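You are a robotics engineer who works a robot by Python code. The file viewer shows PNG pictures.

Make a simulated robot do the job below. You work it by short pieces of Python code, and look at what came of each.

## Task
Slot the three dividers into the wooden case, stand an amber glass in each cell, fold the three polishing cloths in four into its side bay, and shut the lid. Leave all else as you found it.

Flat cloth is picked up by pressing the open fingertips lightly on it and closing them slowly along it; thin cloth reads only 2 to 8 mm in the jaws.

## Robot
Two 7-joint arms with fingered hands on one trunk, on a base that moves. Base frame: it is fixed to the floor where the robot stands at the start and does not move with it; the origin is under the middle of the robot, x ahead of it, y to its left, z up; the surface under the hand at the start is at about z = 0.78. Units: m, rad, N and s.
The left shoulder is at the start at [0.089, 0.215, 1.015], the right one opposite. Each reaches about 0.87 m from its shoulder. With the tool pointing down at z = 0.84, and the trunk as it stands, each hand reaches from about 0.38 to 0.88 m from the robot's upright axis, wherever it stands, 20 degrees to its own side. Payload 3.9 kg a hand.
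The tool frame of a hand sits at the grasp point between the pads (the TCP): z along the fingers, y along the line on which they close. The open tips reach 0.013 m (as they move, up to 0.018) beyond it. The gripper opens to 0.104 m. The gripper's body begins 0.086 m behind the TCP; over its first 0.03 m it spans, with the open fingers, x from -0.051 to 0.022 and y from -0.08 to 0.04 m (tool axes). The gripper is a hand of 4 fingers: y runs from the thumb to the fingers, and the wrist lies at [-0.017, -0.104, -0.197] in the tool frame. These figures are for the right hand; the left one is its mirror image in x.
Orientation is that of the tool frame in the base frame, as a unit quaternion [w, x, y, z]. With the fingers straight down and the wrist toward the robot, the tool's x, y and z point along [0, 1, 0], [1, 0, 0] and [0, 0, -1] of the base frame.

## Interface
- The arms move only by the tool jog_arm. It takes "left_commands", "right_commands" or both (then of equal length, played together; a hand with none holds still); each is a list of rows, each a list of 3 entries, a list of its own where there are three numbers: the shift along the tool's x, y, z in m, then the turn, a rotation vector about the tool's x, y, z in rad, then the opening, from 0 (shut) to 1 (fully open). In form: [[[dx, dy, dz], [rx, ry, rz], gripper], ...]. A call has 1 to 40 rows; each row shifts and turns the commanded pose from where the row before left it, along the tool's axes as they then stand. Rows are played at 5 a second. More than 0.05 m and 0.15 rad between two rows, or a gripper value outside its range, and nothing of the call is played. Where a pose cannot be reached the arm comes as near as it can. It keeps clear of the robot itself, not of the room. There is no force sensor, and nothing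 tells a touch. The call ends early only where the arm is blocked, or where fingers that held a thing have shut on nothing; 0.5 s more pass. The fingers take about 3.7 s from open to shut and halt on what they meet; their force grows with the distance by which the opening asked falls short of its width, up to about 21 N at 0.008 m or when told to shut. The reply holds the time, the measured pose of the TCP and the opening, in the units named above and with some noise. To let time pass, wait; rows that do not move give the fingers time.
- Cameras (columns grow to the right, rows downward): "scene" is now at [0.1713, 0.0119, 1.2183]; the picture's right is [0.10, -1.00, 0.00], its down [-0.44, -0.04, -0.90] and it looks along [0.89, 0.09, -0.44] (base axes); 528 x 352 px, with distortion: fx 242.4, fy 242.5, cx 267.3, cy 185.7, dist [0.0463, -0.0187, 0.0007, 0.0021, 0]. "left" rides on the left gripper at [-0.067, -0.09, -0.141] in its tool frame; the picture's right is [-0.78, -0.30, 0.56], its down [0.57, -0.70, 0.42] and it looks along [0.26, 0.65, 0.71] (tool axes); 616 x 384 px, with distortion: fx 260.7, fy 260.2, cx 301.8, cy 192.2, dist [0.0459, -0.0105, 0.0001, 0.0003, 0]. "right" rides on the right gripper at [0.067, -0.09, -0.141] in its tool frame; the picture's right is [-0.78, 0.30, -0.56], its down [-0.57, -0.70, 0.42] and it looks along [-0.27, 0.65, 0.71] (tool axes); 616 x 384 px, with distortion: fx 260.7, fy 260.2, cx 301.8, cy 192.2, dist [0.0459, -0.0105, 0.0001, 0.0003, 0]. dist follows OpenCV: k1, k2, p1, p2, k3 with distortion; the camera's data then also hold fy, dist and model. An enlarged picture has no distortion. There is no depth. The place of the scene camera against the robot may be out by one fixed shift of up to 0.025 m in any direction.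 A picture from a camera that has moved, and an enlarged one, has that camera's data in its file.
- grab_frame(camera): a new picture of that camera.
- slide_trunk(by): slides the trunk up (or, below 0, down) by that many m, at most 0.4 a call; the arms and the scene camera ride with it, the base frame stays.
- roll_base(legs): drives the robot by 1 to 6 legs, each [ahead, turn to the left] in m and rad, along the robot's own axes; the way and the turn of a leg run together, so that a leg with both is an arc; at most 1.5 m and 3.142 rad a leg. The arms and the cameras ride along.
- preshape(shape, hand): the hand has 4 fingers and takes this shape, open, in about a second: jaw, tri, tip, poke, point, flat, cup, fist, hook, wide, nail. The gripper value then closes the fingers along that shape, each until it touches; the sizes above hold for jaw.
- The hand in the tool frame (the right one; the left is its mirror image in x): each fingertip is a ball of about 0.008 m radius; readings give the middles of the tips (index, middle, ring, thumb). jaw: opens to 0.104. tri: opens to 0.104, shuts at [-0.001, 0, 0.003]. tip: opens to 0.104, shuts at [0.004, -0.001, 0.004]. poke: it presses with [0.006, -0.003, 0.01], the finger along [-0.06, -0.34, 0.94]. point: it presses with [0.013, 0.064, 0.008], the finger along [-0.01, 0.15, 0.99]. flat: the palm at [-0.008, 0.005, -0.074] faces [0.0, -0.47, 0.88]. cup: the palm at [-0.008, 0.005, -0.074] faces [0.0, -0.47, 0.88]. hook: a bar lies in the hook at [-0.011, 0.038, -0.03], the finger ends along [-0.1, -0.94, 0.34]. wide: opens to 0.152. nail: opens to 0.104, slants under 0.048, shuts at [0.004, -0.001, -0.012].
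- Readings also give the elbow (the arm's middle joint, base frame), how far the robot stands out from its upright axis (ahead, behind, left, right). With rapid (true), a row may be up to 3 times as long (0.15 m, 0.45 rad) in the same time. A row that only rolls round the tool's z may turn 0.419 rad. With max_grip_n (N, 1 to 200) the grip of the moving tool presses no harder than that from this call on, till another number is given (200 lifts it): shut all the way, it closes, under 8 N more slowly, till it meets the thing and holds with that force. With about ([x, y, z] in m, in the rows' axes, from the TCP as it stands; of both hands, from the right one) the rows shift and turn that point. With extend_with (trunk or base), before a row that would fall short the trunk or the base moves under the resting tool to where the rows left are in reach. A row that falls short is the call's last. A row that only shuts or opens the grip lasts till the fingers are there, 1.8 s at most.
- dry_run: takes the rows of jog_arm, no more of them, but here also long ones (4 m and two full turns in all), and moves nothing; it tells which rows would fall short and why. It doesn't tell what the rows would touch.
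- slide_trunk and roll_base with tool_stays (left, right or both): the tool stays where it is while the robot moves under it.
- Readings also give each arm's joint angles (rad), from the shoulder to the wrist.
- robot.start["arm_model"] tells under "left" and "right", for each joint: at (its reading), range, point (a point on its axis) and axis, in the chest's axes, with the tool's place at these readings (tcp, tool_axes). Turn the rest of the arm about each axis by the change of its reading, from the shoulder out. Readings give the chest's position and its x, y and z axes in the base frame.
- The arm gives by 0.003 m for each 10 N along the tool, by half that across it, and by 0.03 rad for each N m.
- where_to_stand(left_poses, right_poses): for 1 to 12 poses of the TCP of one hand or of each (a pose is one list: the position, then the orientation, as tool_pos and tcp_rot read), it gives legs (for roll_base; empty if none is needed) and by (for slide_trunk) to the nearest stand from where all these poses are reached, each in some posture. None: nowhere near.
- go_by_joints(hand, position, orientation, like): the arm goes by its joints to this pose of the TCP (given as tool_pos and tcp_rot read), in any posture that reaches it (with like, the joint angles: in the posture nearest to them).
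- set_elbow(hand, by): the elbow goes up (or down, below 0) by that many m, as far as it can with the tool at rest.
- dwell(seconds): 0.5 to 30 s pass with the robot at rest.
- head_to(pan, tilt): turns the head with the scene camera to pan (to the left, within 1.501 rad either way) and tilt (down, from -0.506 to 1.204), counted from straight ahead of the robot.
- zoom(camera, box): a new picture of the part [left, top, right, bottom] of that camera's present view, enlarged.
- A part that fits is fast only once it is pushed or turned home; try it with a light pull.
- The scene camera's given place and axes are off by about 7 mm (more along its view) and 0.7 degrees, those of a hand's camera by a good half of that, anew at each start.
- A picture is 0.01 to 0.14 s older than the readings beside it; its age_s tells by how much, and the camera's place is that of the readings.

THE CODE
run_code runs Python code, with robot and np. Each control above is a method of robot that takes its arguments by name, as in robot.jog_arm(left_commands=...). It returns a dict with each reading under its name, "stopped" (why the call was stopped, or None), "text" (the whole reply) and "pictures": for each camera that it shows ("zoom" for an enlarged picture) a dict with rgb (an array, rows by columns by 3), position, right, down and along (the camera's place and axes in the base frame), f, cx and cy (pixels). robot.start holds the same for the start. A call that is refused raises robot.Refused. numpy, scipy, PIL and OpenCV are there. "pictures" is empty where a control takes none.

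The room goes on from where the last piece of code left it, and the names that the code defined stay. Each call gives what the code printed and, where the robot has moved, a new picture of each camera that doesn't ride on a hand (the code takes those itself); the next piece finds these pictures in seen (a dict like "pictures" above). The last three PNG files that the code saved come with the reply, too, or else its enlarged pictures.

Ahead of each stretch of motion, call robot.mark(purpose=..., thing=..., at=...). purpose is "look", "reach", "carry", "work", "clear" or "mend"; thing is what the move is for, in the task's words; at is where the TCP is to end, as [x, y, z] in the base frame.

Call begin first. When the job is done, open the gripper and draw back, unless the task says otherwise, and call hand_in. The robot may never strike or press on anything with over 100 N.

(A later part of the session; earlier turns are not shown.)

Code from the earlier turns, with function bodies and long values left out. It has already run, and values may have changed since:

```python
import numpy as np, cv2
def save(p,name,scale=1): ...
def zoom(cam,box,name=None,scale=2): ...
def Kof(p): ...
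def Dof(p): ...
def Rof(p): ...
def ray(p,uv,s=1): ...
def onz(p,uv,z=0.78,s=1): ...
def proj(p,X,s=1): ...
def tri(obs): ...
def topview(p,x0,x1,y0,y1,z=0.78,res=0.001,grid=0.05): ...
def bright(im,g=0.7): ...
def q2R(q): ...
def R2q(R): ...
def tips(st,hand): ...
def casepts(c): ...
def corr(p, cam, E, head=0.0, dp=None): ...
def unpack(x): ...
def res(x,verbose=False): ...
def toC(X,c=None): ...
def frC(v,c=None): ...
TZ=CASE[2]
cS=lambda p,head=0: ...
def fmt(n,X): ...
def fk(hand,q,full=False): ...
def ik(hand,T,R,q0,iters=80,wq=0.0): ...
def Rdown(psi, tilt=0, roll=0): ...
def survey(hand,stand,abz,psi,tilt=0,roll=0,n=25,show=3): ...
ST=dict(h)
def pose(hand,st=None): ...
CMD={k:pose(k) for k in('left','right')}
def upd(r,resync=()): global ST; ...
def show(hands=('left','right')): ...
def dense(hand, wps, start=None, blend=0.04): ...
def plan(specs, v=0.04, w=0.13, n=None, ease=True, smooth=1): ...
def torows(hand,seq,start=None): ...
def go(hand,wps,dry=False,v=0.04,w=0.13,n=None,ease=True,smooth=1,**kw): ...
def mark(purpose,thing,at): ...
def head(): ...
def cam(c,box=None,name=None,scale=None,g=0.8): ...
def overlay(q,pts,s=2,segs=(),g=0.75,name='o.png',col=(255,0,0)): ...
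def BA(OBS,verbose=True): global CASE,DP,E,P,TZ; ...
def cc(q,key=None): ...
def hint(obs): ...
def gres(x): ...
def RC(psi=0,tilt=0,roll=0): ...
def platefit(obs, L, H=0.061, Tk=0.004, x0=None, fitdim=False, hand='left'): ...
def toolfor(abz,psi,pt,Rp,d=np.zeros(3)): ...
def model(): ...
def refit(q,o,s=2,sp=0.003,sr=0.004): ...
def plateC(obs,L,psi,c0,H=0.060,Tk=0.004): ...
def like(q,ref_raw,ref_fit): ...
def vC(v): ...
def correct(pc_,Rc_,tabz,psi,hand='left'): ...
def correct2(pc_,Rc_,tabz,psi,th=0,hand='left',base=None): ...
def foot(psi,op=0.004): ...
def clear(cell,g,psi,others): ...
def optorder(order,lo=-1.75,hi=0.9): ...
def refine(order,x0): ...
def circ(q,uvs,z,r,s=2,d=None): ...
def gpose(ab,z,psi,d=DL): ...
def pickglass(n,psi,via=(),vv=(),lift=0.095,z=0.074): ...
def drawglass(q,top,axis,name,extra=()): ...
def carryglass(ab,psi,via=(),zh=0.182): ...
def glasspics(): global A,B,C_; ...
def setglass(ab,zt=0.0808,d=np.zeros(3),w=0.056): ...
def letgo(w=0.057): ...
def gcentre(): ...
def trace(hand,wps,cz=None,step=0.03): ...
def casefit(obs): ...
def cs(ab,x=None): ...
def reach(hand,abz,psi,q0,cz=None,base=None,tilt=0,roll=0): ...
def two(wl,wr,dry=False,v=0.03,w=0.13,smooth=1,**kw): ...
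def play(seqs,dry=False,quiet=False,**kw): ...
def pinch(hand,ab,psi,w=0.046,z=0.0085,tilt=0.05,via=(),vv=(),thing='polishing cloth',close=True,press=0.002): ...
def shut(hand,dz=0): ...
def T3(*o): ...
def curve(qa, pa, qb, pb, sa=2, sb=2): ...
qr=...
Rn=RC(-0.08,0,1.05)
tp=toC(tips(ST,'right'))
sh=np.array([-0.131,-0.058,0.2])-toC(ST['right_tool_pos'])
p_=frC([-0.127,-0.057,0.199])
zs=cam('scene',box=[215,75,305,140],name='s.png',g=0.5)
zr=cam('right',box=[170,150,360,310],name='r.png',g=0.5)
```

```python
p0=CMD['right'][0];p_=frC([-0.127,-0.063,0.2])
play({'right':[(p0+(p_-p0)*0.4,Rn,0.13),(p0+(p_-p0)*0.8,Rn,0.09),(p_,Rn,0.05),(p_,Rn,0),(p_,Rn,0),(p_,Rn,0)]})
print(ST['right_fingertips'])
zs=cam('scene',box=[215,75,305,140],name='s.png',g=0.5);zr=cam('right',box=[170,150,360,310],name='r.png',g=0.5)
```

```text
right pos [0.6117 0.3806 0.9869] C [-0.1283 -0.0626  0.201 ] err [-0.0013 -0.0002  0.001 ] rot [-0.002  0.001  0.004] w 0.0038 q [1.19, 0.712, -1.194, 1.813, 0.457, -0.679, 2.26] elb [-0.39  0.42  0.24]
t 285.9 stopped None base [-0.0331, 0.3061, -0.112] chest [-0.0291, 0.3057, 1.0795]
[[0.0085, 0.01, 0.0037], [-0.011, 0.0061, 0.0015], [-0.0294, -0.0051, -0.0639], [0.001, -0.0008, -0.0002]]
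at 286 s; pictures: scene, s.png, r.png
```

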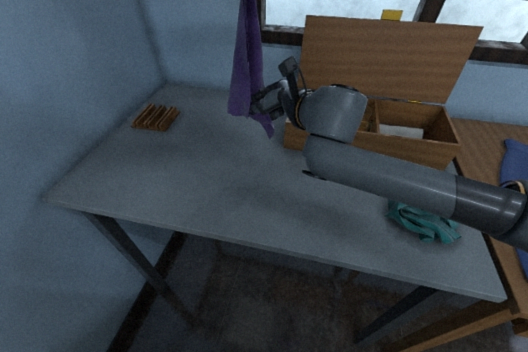

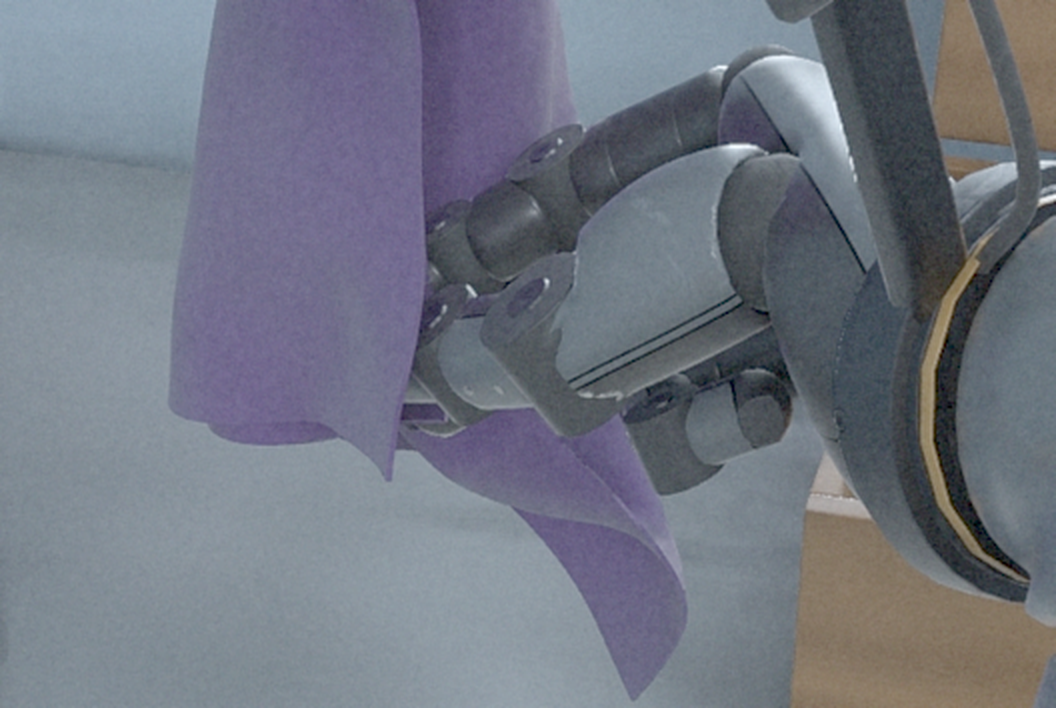

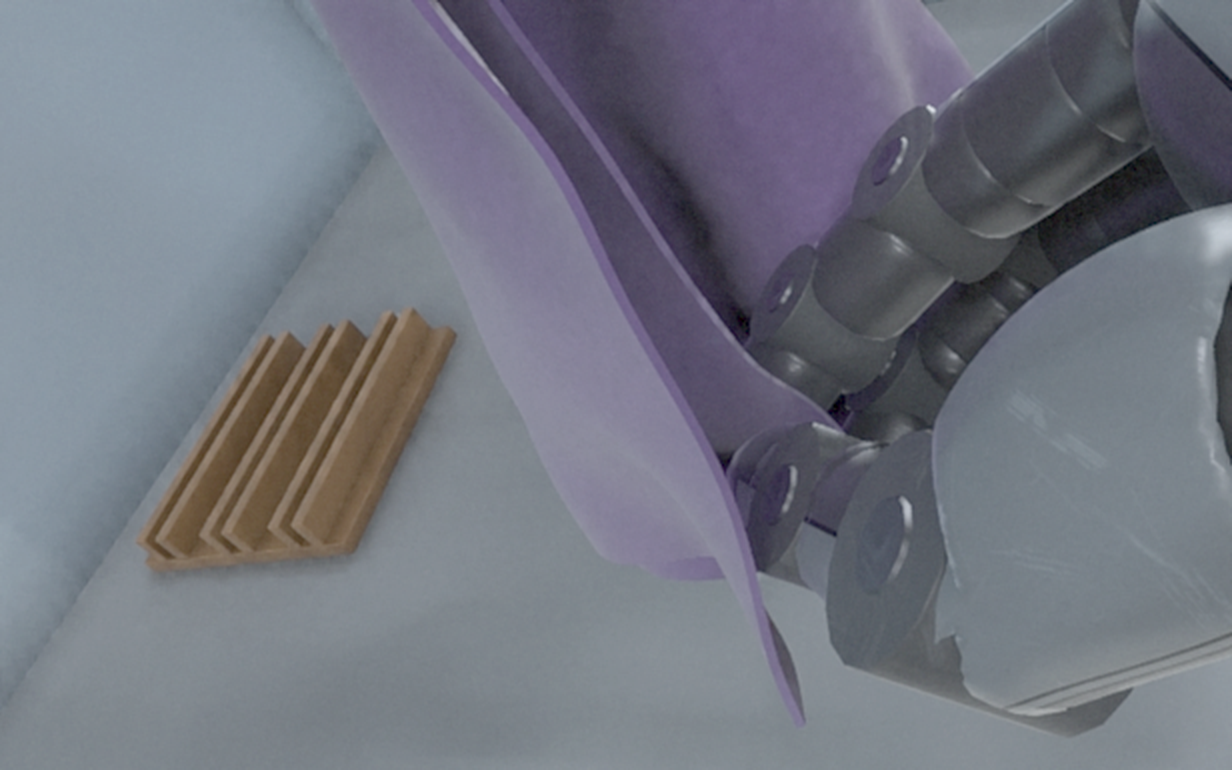

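```python
L0=toC(CMD['left'][0]);R0=toC(CMD['right'][0]);L1=np.array([-0.075,-0.05,0.315]);R1=np.array([-0.075,0.187,0.307])
wl=[];wr=[]
for s in (0.25,0.5,0.75,1.0):
    c=(L0+R0)/2*(1-s)+(L1+R1)/2*s;d0=R0-L0;d1=R1-L1
    om=np.arccos(d0@d1/np.linalg.norm(d0)/np.linalg.norm(d1));d=(np.sin((1-s)*om)*d0+np.sin(s*om)*d1)/np.sin(om)
    d*= (0.237 if s==1 else 0.228)/np.linalg.norm(d)
    wl.append((frC(c-d/2),RC(0.7-0.45*s,0.55-0.35*s)));wr.append((frC(c+d/2),RC(-0.08+0.18*s,0.1*s,1.05*(1-s))))
    print((c-d/2).round(3),(c+d/2).round(3))
r=two(wl,wr,dry=True,v=0.028)
if 'every row' in r['text']:
    mark('work','purple polishing cloth: spread it between both hands',wr[-1][0])
    two(wl,wr,v=0.028,w=0.1)
    qs=cam('scene',name='s.png',g=0.6);qr=cam('right',name='r.png',g=0.6);ql=cam('left',name='l.png',g=0.6)
```

```text
[-0.1   -0.063  0.425] [-0.115  0.013  0.21 ]
[-0.091 -0.07   0.4  ] [-0.103  0.082  0.231]
[-0.083 -0.066  0.361] [-0.089  0.141  0.265]
[-0.075 -0.05   0.315] [-0.075  0.187  0.307]
dry 12 every row is in reach
left fingertips at the last pose, as now bent (base frame): [[0.669, 0.354, 1.099], [0.661, 0.371, 1.101], [0.641, 0.388, 1.164], [0.659, 0.361, 1.101]]
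right fingertips at the last pose, as now bent (base frame): [[0.638, 0.134, 1.091], [0.633, 0.115, 1.093], [0.615, 0.096, 1.158], [0.627, 0.127, 1.094]]
left pos [0.6609 0.3595 1.1013] C [-0.0766 -0.0487  0.3154] err [-0.0017 -0.0009  0.0004] rot [-0.003 -0.001  0.003] w 0.0 q [1.878, 1.096, -1.511, 1.772, 1.171, -1.306, 1.372] elb [-0.46 -0.28  0.44]
right pos [0.6273 0.126  1.0941] C [-0.0766  0.1872  0.3082] err [-0.0016  0.      0.0012] rot [-0.001 -0.002 -0.003] w 0.0027 q [1.808, 1.1, -1.4, 1.731, 1.333, -1.204, 1.044] elb [-0.43  0.47  0.43]
t 289.1 stopped None base [-0.0331, 0.3061, -0.112] chest [-0.0292, 0.3058, 1.0791]
at 291 s; pictures: scene, s.png, r.png, l.png
```

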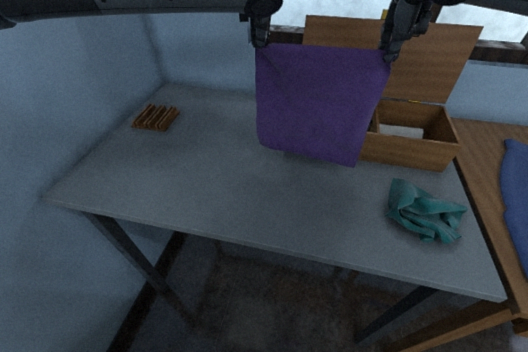

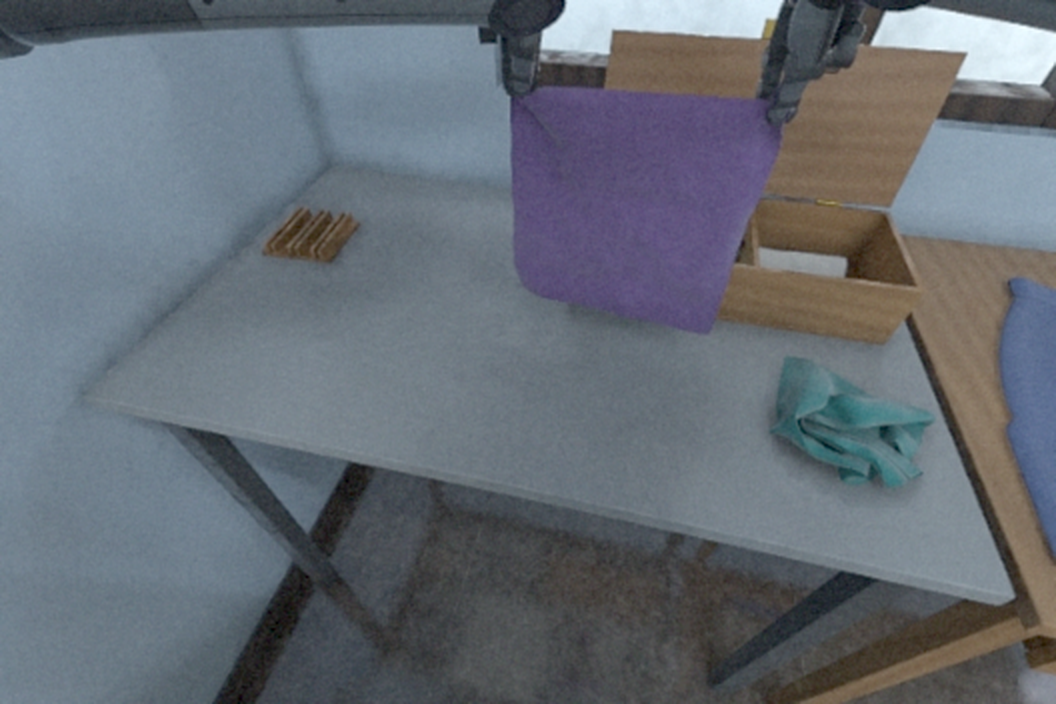

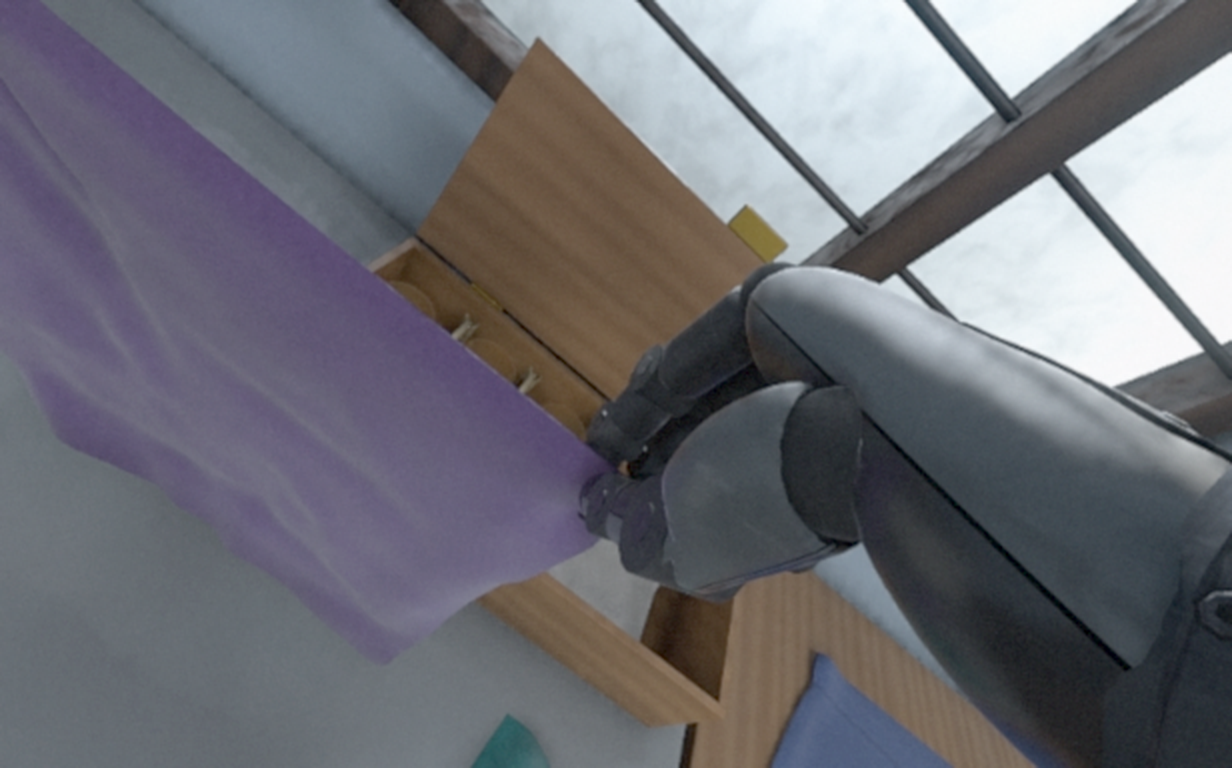

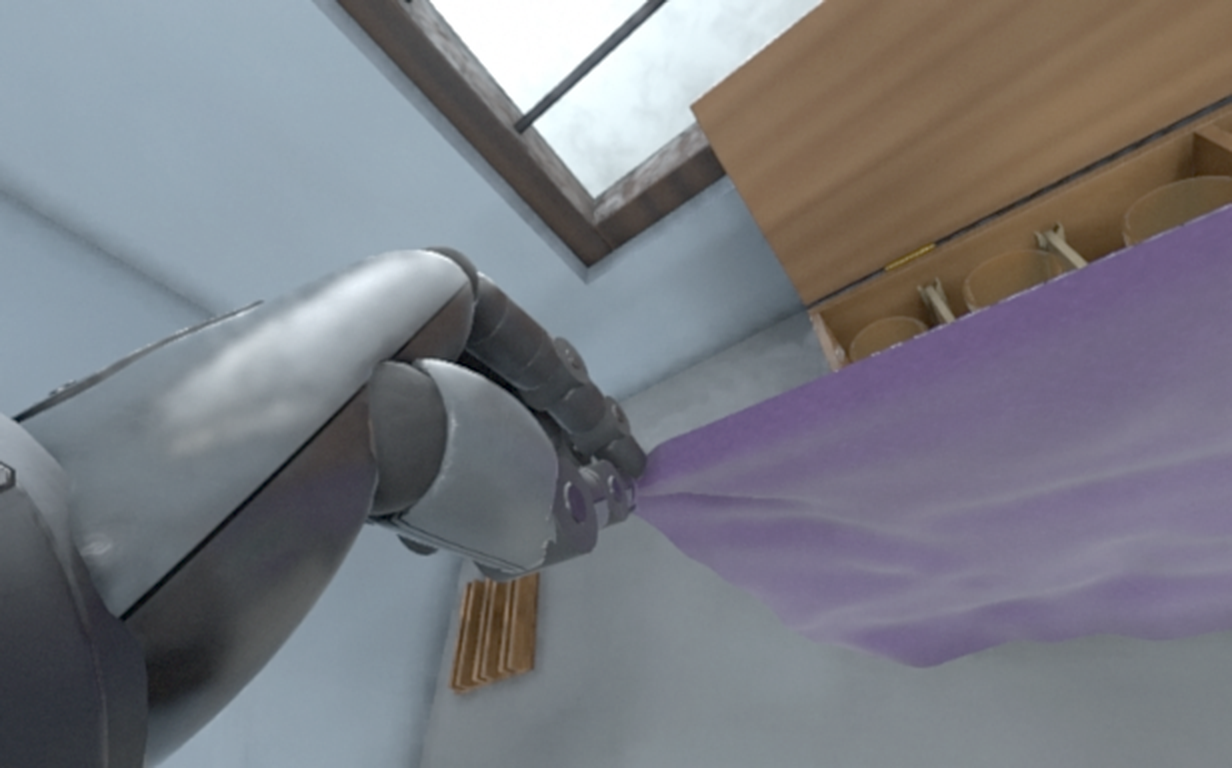

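```python
zs=cam('scene',box=[235,30,405,175],name='s.png',g=0.55)
print('BR',T3((qs,(710,333),2),(qr,(385,664),2)))
def onplane(q,u,a0,s=2):
    o,d=ray(q,u,s);oc=toC(o);dc=toC(o+d)-oc;return (oc+dc*(a0-oc[0])/dc[0]).round(4)
for u in [(710,333),(620,315),(540,296),(516,270),(512,105),(540,87),(765,98),(782,130)]: print(u,onplane(qs,u,-0.075))
```

```text
BR (array([-0.0816,  0.203 ,  0.0448]), array([0.0015, 0.0015]))
(710, 333) [-0.075   0.2031  0.0388]
(620, 315) [-0.075   0.0838  0.0458]
(540, 296) [-0.075  -0.0272  0.0573]
(516, 270) [-0.075  -0.0603  0.0947]
(512, 105) [-0.075  -0.0603  0.2948]
(540, 87) [-0.075  -0.0319  0.3132]
(765, 98) [-0.075   0.1726  0.3197]
(782, 130) [-0.075   0.1963  0.2947]
at 291 s; pictures: s.png
```

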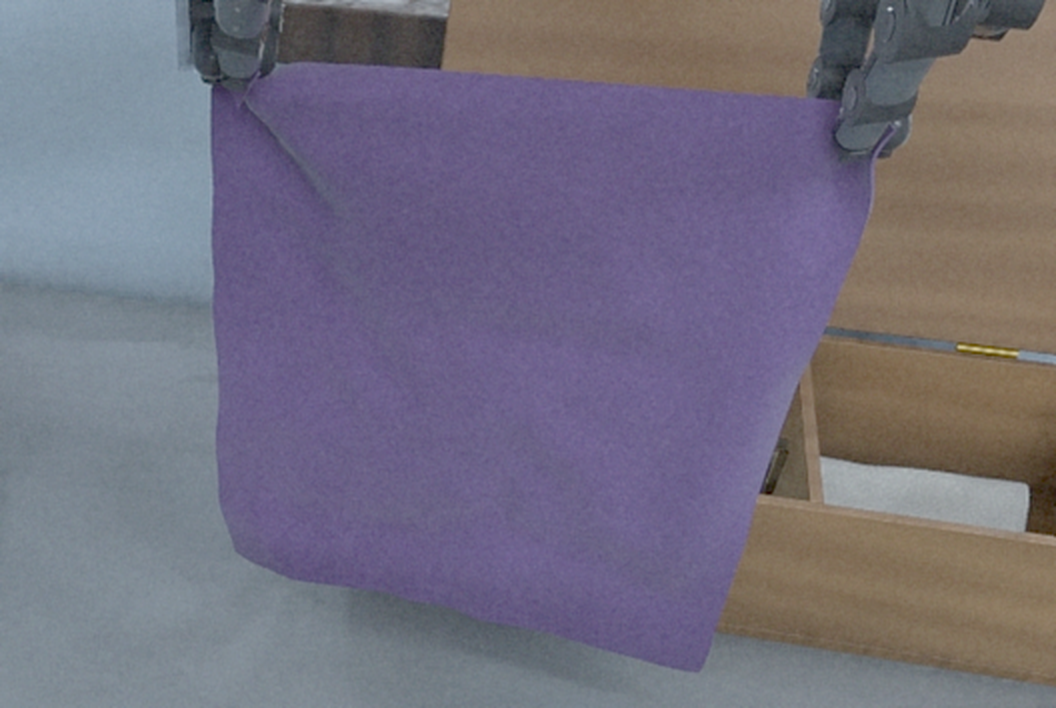

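```python
path=[(-0.05,0.292),(-0.04,0.274),(-0.05,0.264),(-0.088,0.246),(-0.14,0.21),(-0.19,0.165),(-0.228,0.125)]
bl,br=-0.05,0.187
wl=[(frC([a,bl,z+0.004]),RC(0.25-0.1*i/6,0.2-0.2*i/6)) for i,(a,z) in enumerate(path)]
wr=[(frC([a,br,z-0.004]),RC(0.1,0.1-0.1*i/6)) for i,(a,z) in enumerate(path)]
r=two(wl,wr,dry=True,v=0.02)
if 'every row' in r['text']:
    mark('work','purple polishing cloth: lay the lower half down',wr[-1][0])
    two(wl,wr,v=[0.014,0.01,0.008,0.018,0.022,0.022,0.02])
    qs=cam('scene',name='s.png',g=0.6);qr=cam('right',name='r.png',g=0.6);ql=cam('left',name='l.png',g=0.6)
```

```text
dry 17 every row is in reach
left fingertips at the last pose, as now bent (base frame): [[0.517, 0.376, 0.912], [0.511, 0.394, 0.914], [0.506, 0.413, 0.979], [0.509, 0.384, 0.915]]
right fingertips at the last pose, as now bent (base frame): [[0.486, 0.155, 0.904], [0.48, 0.137, 0.907], [0.47, 0.118, 0.973], [0.476, 0.149, 0.908]]
left pos [0.5095 0.3814 0.9152] C [-0.2296 -0.0489  0.1293] err [-0.0017 -0.0009  0.0003] rot [-0.004 -0.001  0.   ] w 0.0 q [1.623, 1.368, -1.623, 2.381, 0.977, -1.229, 1.646] elb [-0.51 -0.35  0.39]
right pos [0.4763 0.1473 0.9077] C [-0.2291  0.1876  0.1218] err [-0.0012 -0.0004  0.0008] rot [-0.006 -0.003 -0.   ] w 0.0027 q [1.553, 1.323, -1.562, 2.384, 0.939, -1.169, 1.525] elb [-0.47  0.53  0.38]
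t 295.4 stopped None base [-0.0331, 0.3061, -0.112] chest [-0.0292, 0.3059, 1.0782]
at 296 s; pictures: scene, s.png, r.png, l.png
```

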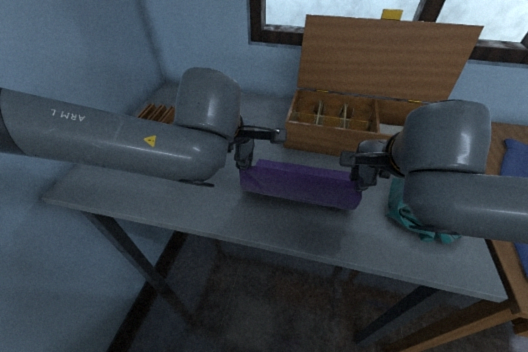

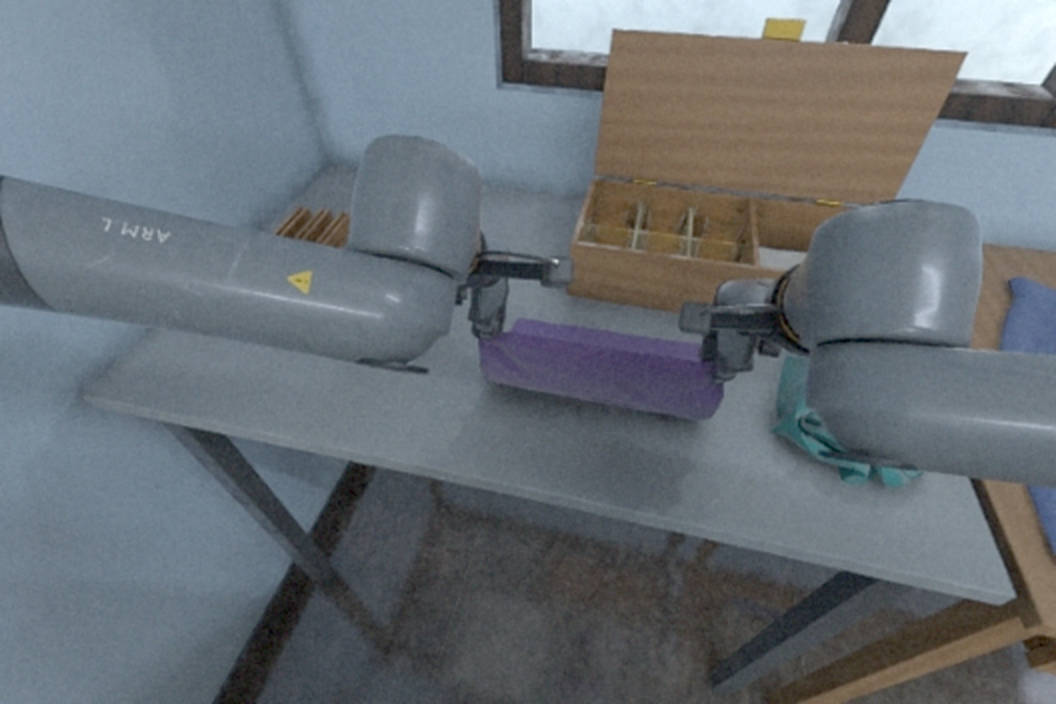

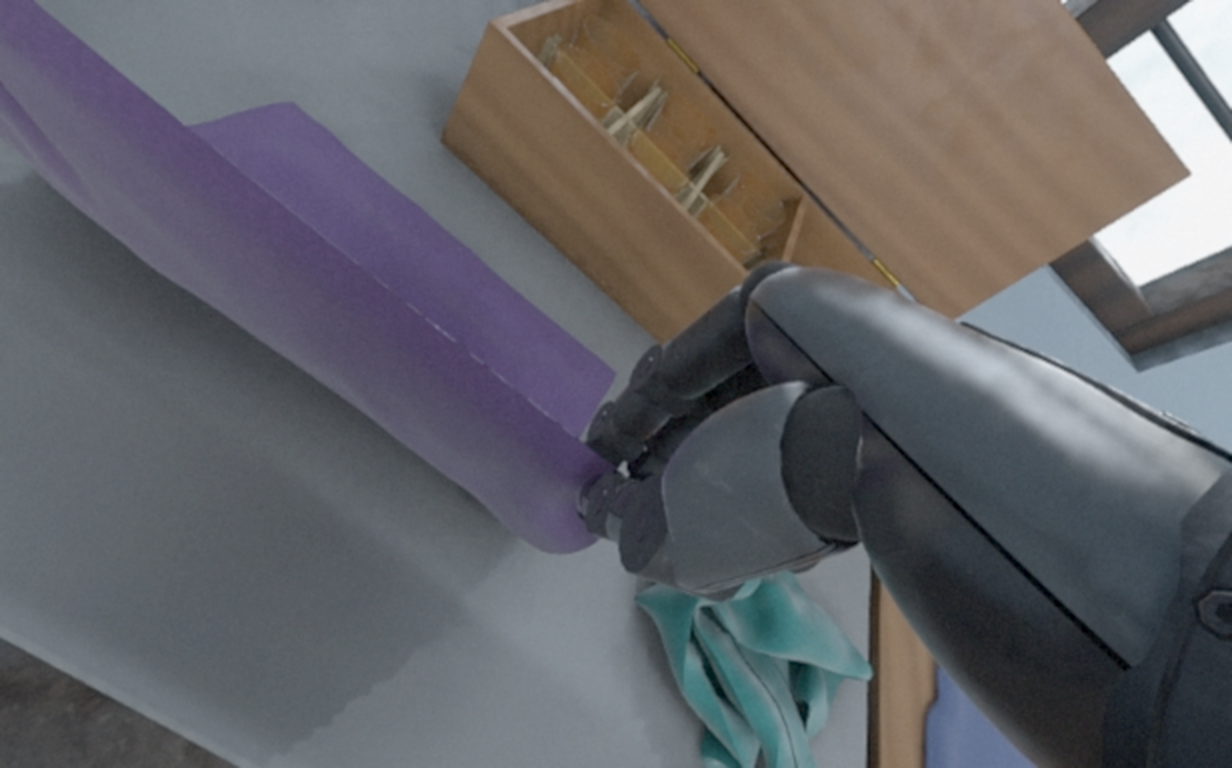

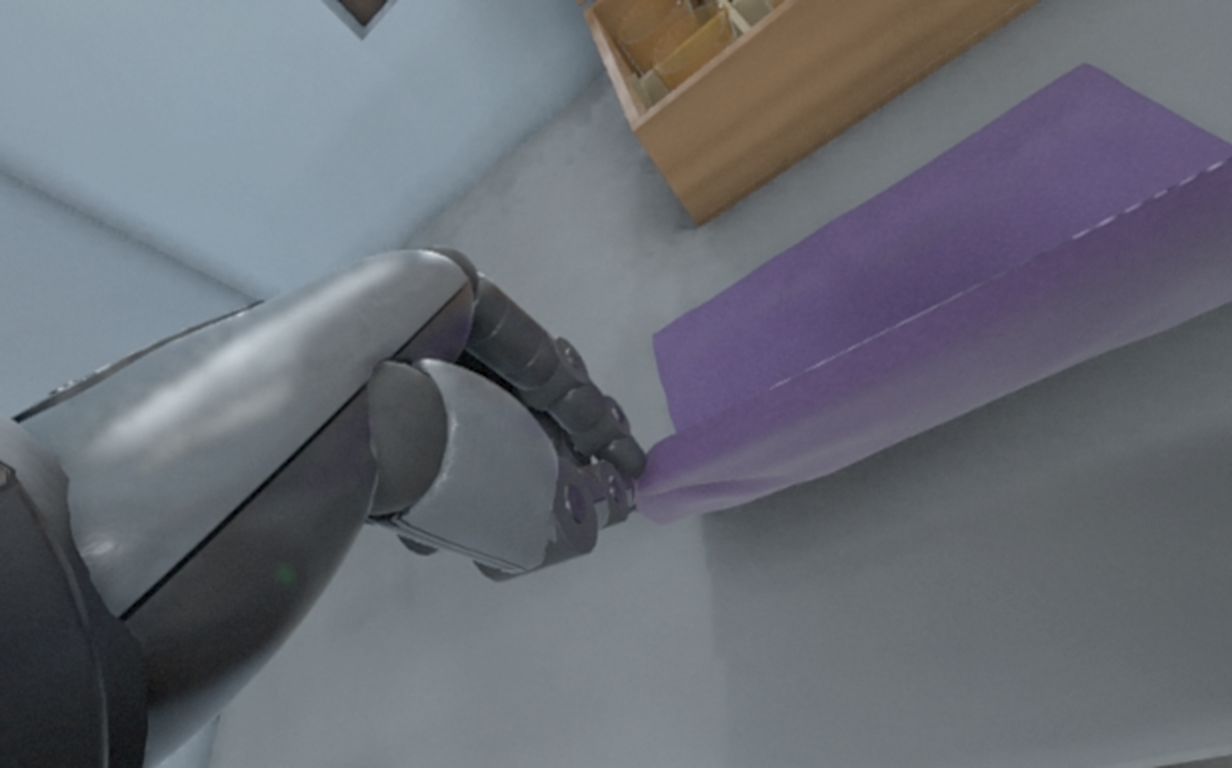

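```python
print('L',toC(onz(ql,(653,335),TZ+0.002,2)).round(4),toC(onz(qr,(291,101),TZ+0.002,2)).round(4),toC(onz(qs,(517,320),TZ+0.002,2)).round(4))
print('R',toC(onz(qr,(616,373),TZ+0.002,2)).round(4),toC(onz(ql,(1086,64),TZ+0.002,2)).round(4))
print('mid',toC(onz(qr,(450,232),TZ+0.002,2)).round(4),toC(onz(ql,(860,205),TZ+0.002,2)).round(4))
print('left side',toC(onz(ql,(676,430),TZ+0.002,2)).round(4),toC(onz(qr,(190,126),TZ+0.002,2)).round(4),'right side',toC(onz(ql,(1230,145),TZ+0.002,2)).round(4))
z_=cam('left',box=[270,190,380,280],name='l.png',g=0.5)
```

```text
L [-0.0658 -0.0626  0.002 ] [-0.0671 -0.0556  0.002 ] [-0.0715 -0.0617  0.002 ]
R [-0.0593  0.2048  0.002 ] [-0.0592  0.1991  0.002 ]
mid [-0.0622  0.0576  0.002 ] [-0.0618  0.0844  0.002 ]
left side [-0.1432 -0.0678  0.002 ] [-0.1286 -0.0606  0.002 ] right side [-0.1405  0.199   0.002 ]
at 296 s; pictures: l.png
```

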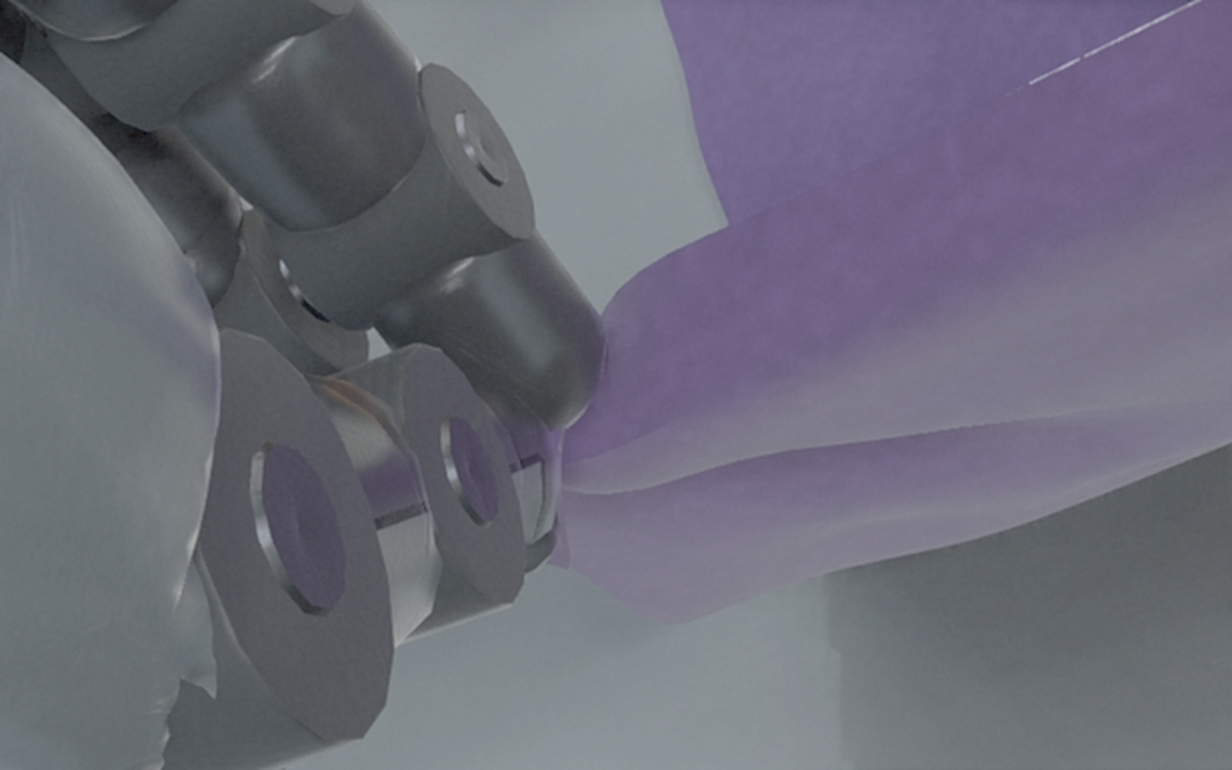

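```python
path=[(-0.19,0.123),(-0.14,0.103),(-0.102,0.066),(-0.084,0.036),(-0.078,0.021)]
wl=[(frC([a+0.001,-0.049,z+0.003*(1-i/4)]),RC(0.12,-0.1*i/4)) for i,(a,z) in enumerate(path)]
wr=[(frC([a,0.188,z-0.003*(1-i/4)-0.002]),RC(0.1,-0.1*i/4)) for i,(a,z) in enumerate(path)]
r=two(wl,wr,dry=True,v=0.02)
if 'every row' in r['text']:
    mark('work','purple polishing cloth: first fold',wr[-1][0])
    two(wl,wr,v=[0.018,0.022,0.022,0.016,0.008])
    qs=cam('scene',box=[210,110,400,230],name='s.png',g=0.6);qr=cam('right',name='r.png',g=0.6);ql=cam('left',name='l.png',g=0.6)
```

```text
dry 12 every row is in reach
left fingertips at the last pose, as now bent (base frame): [[0.666, 0.352, 0.804], [0.661, 0.37, 0.806], [0.662, 0.389, 0.872], [0.658, 0.36, 0.808]]
right fingertips at the last pose, as now bent (base frame): [[0.634, 0.133, 0.801], [0.628, 0.114, 0.805], [0.624, 0.095, 0.871], [0.624, 0.126, 0.806]]
left pos [0.6594 0.3588 0.8078] C [-0.078  -0.0478  0.0219] err [-0.0011 -0.001   0.0009] rot [-0.002 -0.003  0.   ] w 0.0 q [1.491, 0.922, -1.691, 1.632, 1.073, -0.953, 1.36] elb [-0.42 -0.27  0.33]
right pos [0.624  0.1257 0.8057] C [-0.0798  0.1879  0.0198] err [-0.0018  0.0003  0.0008] rot [-0.004  0.001  0.001] w 0.0027 q [1.436, 0.92, -1.62, 1.658, 1.056, -0.93, 1.22] elb [-0.4   0.46  0.32]
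t 298.8 stopped None base [-0.0331, 0.3061, -0.112] chest [-0.0294, 0.3061, 1.0787]
at 299 s; pictures: scene, s.png, r.png, l.png
```

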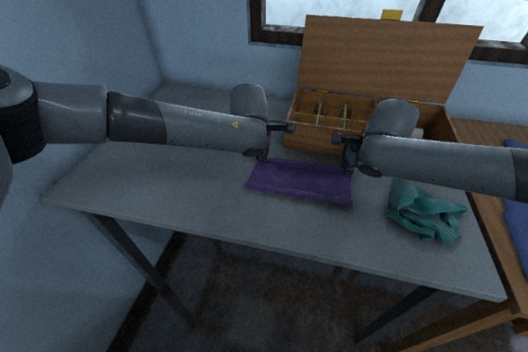

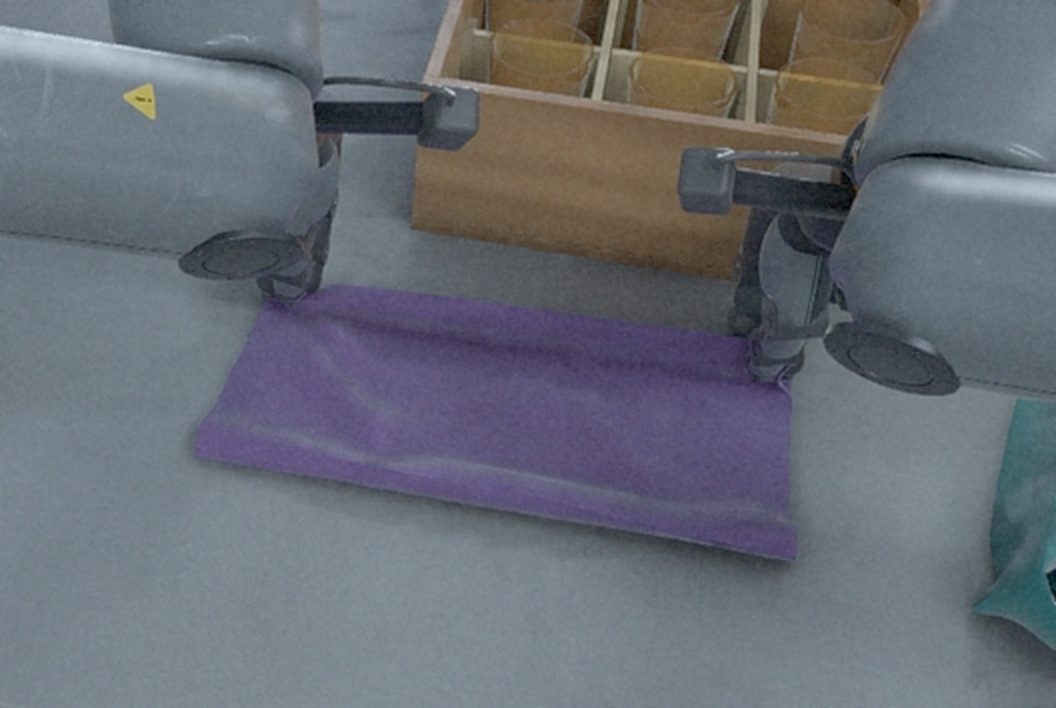

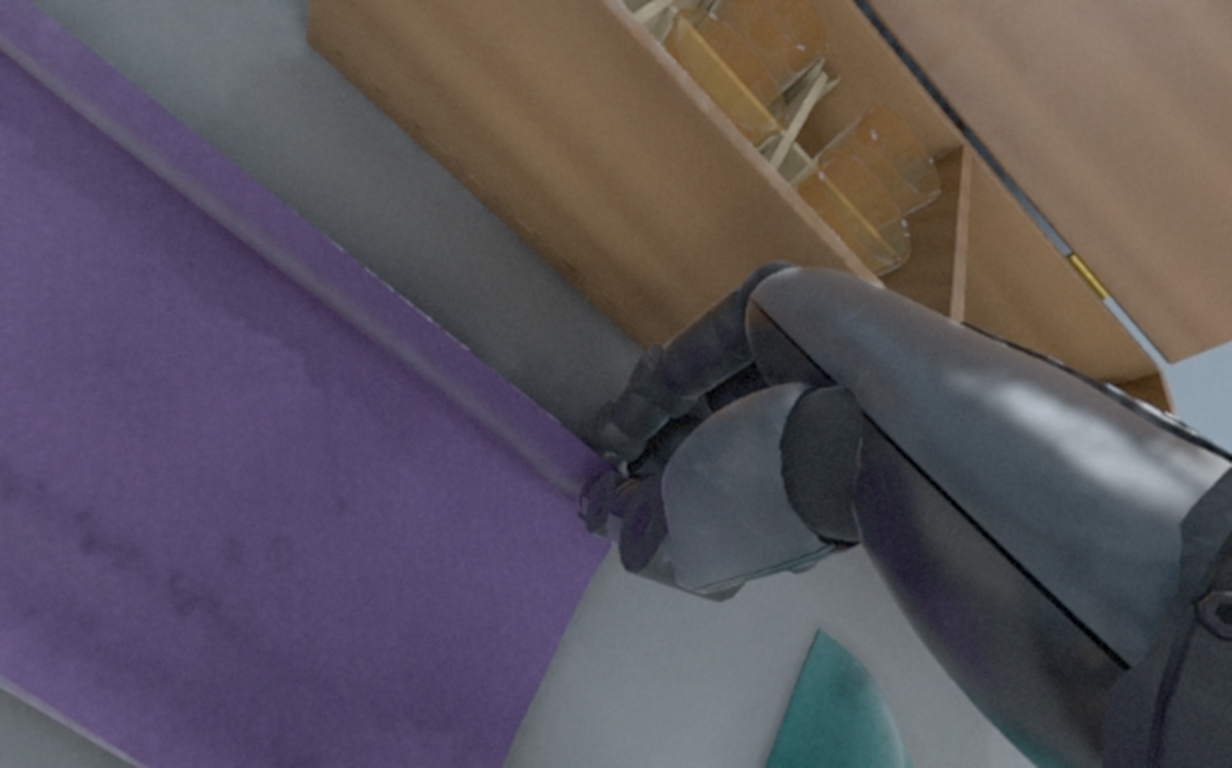

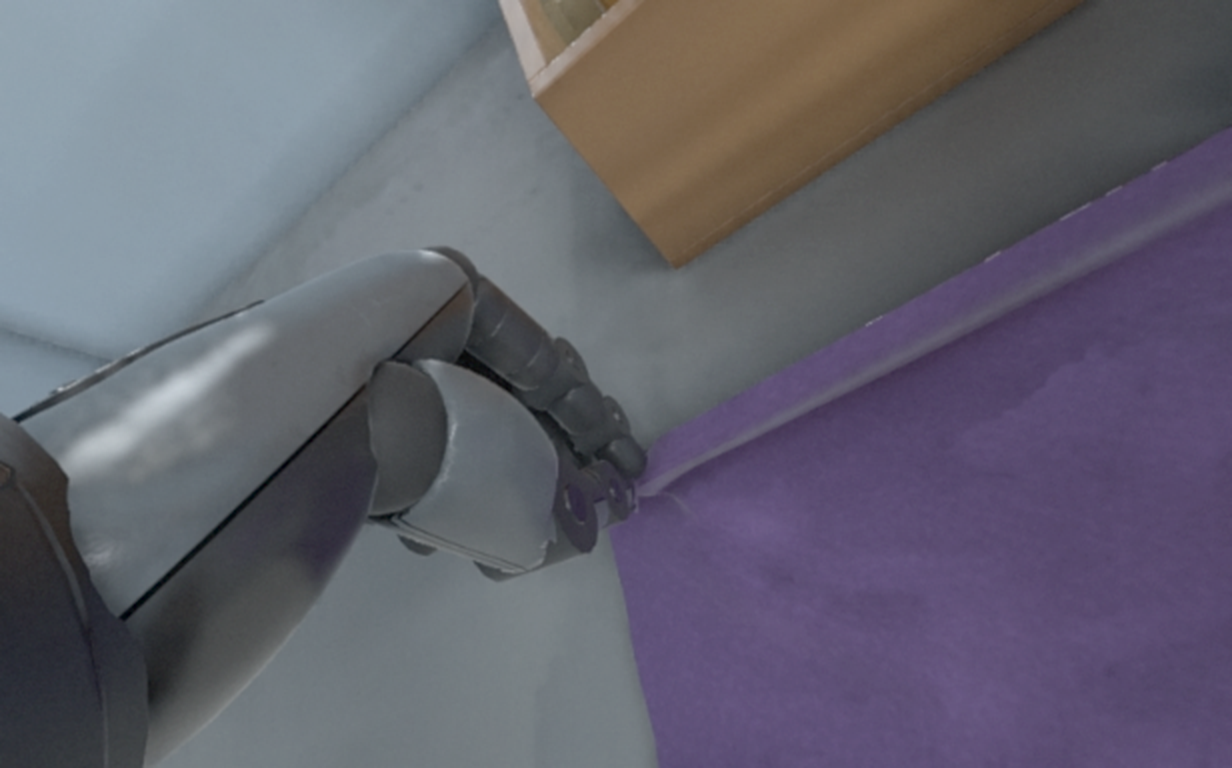

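```python
print('crease',toC(onz(qs,(195,455),TZ+0.004,2)).round(4),toC(onz(qs,(795,560),TZ+0.003,2)).round(4))
pl=toC(CMD['left'][0]);pr=toC(CMD['right'][0])
wl=[(frC(pl+[0.0,0,0.001]),RC(0.12,-0.08),0.12),(frC(pl+[0.004,0,0.004]),RC(0.12,-0.05),0.22),(frC(pl+[0.012,0,0.03]),RC(0.12,0),0.25),(frC([-0.10,-0.12,0.11]),RC(-0.4,0),0.3),(frC([-0.14,-0.26,0.15]),RC(-1.0,0),0.3)]
wr=[(frC(pr+[0.0,0,0.001]),RC(0.1,-0.08),0.12),(frC(pr+[0.004,0,0.004]),RC(0.1,-0.05),0.22),(frC(pr+[0.012,0,0.03]),RC(0.1,0),0.25),(frC([-0.105,0.19,0.075]),RC(0.75,0.03),0.33),(frC([-0.127,0.188,0.05]),RC(np.pi/2,0.06),0.37)]
r=two(wl,wr,dry=True,v=0.035)
if 'every row' in r['text']:
    mark('clear','purple polishing cloth',wr[2][0])
    two(wl[:3],wr[:3],v=[0.003,0.003,0.015],smooth=0)
    mark('reach','purple polishing cloth, right end of the strip',wr[-1][0])
    two(wl[3:],wr[3:],v=0.035,w=0.14)
    qs=cam('scene',box=[210,110,400,230],name='s.png',g=0.6);qr=cam('right',name='r.png',g=0.6);ql=cam('left',name='l.png',g=0.6)
```

```text
crease [-0.1876 -0.0684  0.004 ] [-0.1841  0.2057  0.003 ]
dry 16 every row is in reach
left fingertips at the last pose, as now bent (base frame): [[0.624, 0.568, 0.934], [0.637, 0.581, 0.936], [0.653, 0.593, 1.001], [0.628, 0.578, 0.937]]
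right fingertips at the last pose, as now bent (base frame): [[0.57, 0.144, 0.834], [0.587, 0.135, 0.837], [0.604, 0.119, 0.902], [0.575, 0.132, 0.837]]
left pos [0.6716 0.3573 0.8371] C [-0.0657 -0.0481  0.0512] err [-0.0008 -0.0008  0.0002] rot [-0.    -0.006 -0.003] w 0.0247 q [1.527, 0.955, -1.702, 1.674, 0.981, -0.946, 1.429] elb [-0.43 -0.28  0.34]
right pos [0.6367 0.1236 0.8362] C [-0.067   0.1882  0.0503] err [-0.001  -0.0001  0.0013] rot [0.002 0.004 0.001] w 0.0251 q [1.468, 0.962, -1.621, 1.698, 0.976, -0.909, 1.279] elb [-0.4   0.46  0.33]
t 300.7 stopped None base [-0.0331, 0.3061, -0.112] chest [-0.0294, 0.3061, 1.0785]
left pos [0.6274 0.5778 0.9365] C [-0.1408 -0.2601  0.1506] err [-0.0008  0.0002  0.0006] rot [-0.006 -0.001  0.005] w 0.0304 q [1.435, 1.452, -1.358, 1.452, 2.267, -1.1, -0.852] elb [-0.53 -0.37  0.37]
right pos [0.5762 0.1325 0.837 ] C [-0.1281  0.188   0.0511] err [-0.0011  0.0002  0.0011] rot [ 0.001 -0.006 -0.003] w 0.0369 q [1.319, 0.977, -1.271, 1.443, 2.159, -1.031, -1.002] elb [-0.41  0.48  0.3 ]
t 303.7 stopped None base [-0.0331, 0.3061, -0.112] chest [-0.0294, 0.3062, 1.078]
at 304 s; pictures: scene, s.png, r.png, l.png
```

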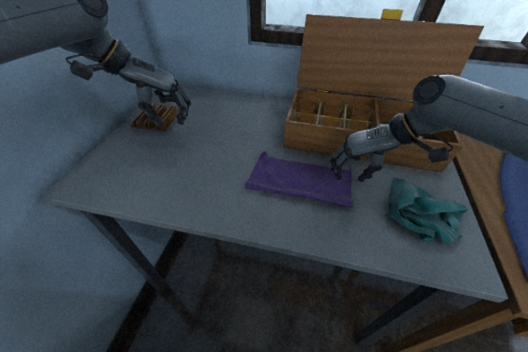

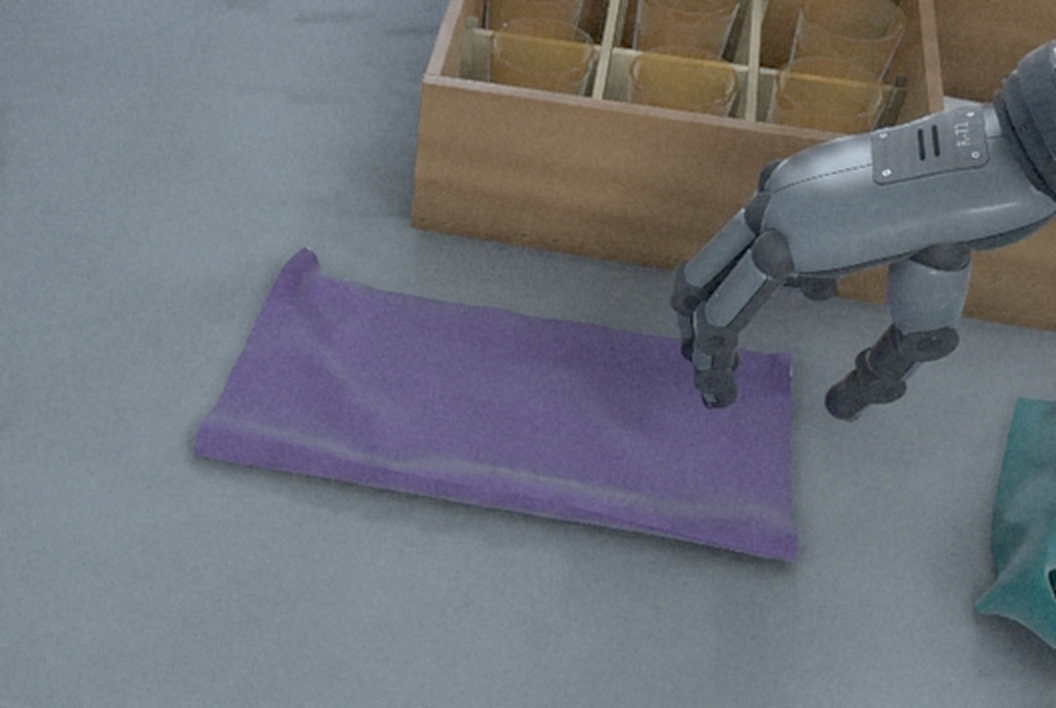

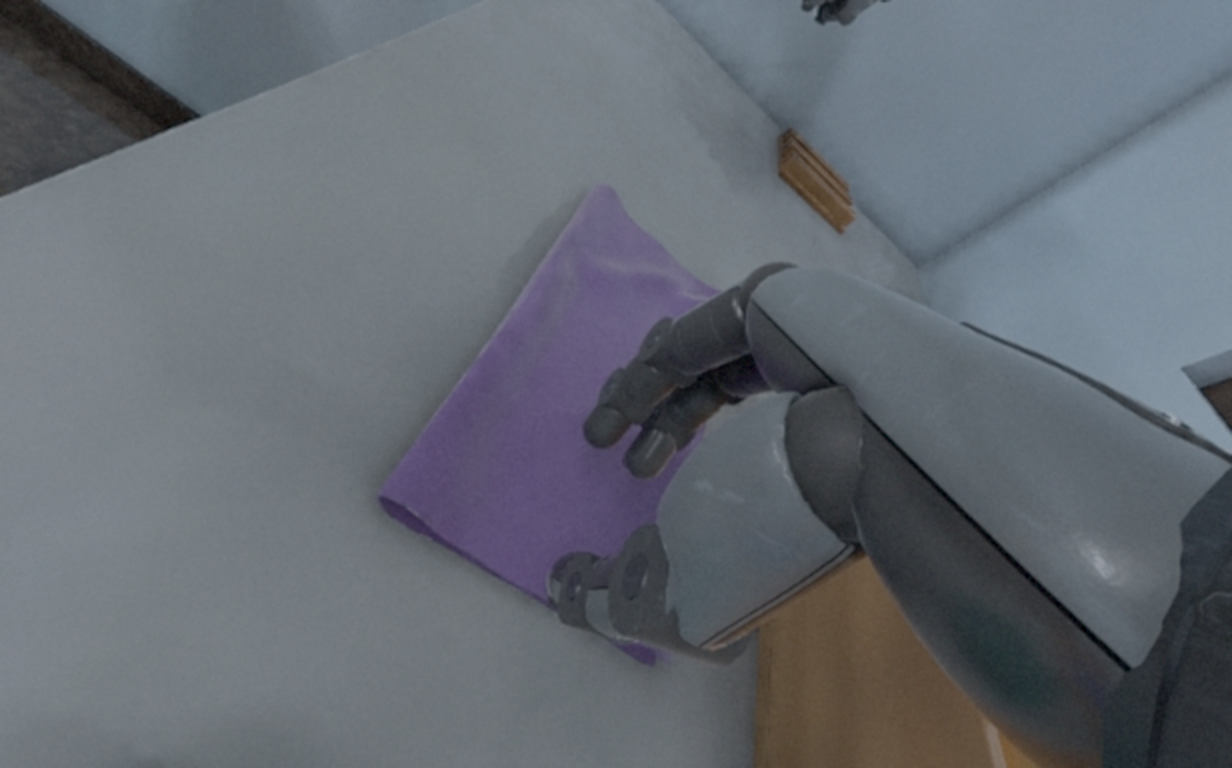

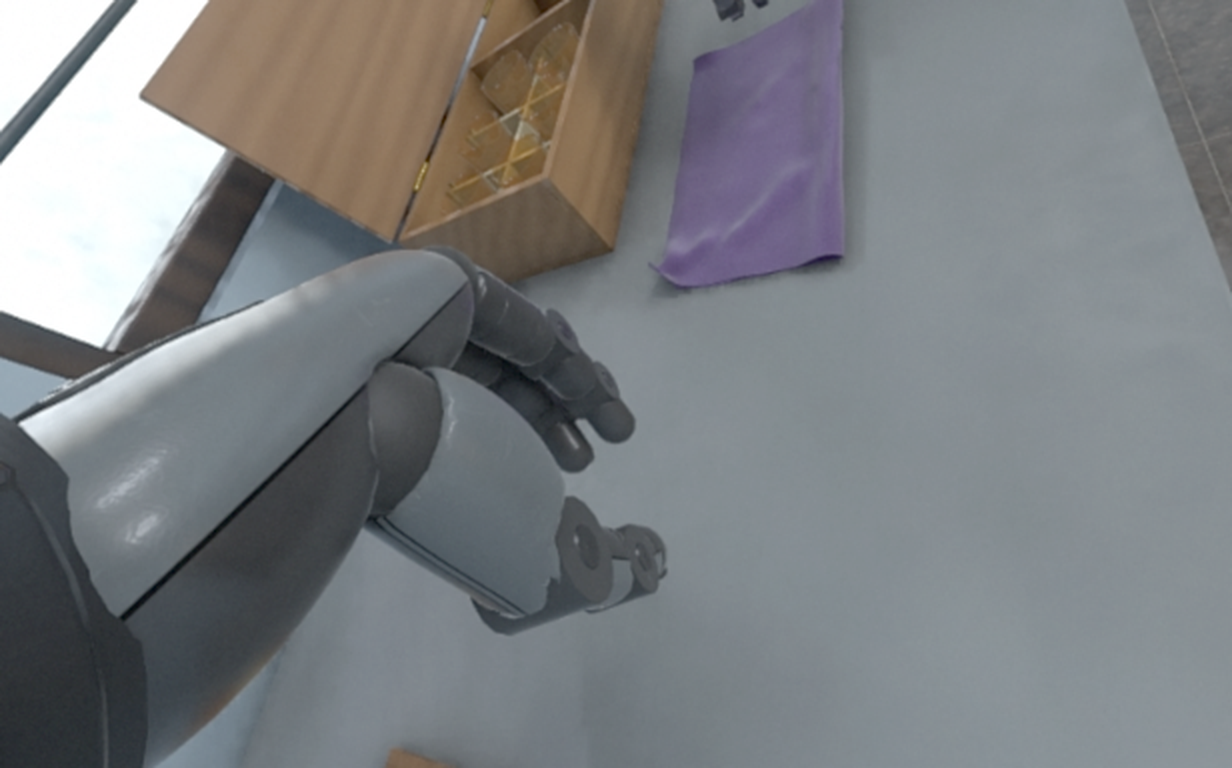

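```python
for nm,uv,h in [('near right',(380,499),0.005),('mid right low',(500,579),0.002),('mid right',(545,603),0.002),('far right',(653,665),0.003),('near left',(600,187),0.01)]:
    print(nm,toC(onz(qr,uv,TZ+h,2)).round(4))
for nm,uv,h in [('near left',(843,257),0.005),('mid left',(760,275),0.003),('far left',(685,287),0.003)]:
    print(nm,toC(onz(ql,uv,TZ+h,2)).round(4))
for nm,uv,h in [('far right',(792,355),0.005),('far mid',(550,320),0.004),('far left',(320,275),0.004),('mid left',(240,355),0.004),('mid right',(791,450),0.004)]:
    print(nm,toC(onz(qs,uv,TZ+h,2)).round(4))
print(toC(tips(ST,'right')).round(4))
z_=cam('right',box=[170,210,350,350],name='r.png',g=0.5)
```

```text
near right [-0.1865  0.2058  0.005 ]
mid right low [-0.1349  0.208   0.002 ]
mid right [-0.1146  0.2074  0.002 ]
far right [-0.0611  0.2075  0.003 ]
near left [-0.1814 -0.0466  0.01  ]
near left [-0.1814 -0.0742  0.005 ]
mid left [-0.1287 -0.071   0.003 ]
far left [-0.0711 -0.0654  0.003 ]
far right [-0.0556  0.2034  0.005 ]
far mid [-0.0575  0.0824  0.004 ]
far left [-0.0516 -0.0401  0.004 ]
mid left [-0.1194 -0.0654  0.004 ]
mid right [-0.1198  0.2033  0.004 ]
[[-0.1365  0.1611  0.0495]
 [-0.1173  0.1618  0.0487]
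 [-0.0982  0.198   0.105 ]
 [-0.1277  0.2148  0.0465]]
at 304 s; pictures: r.png
```

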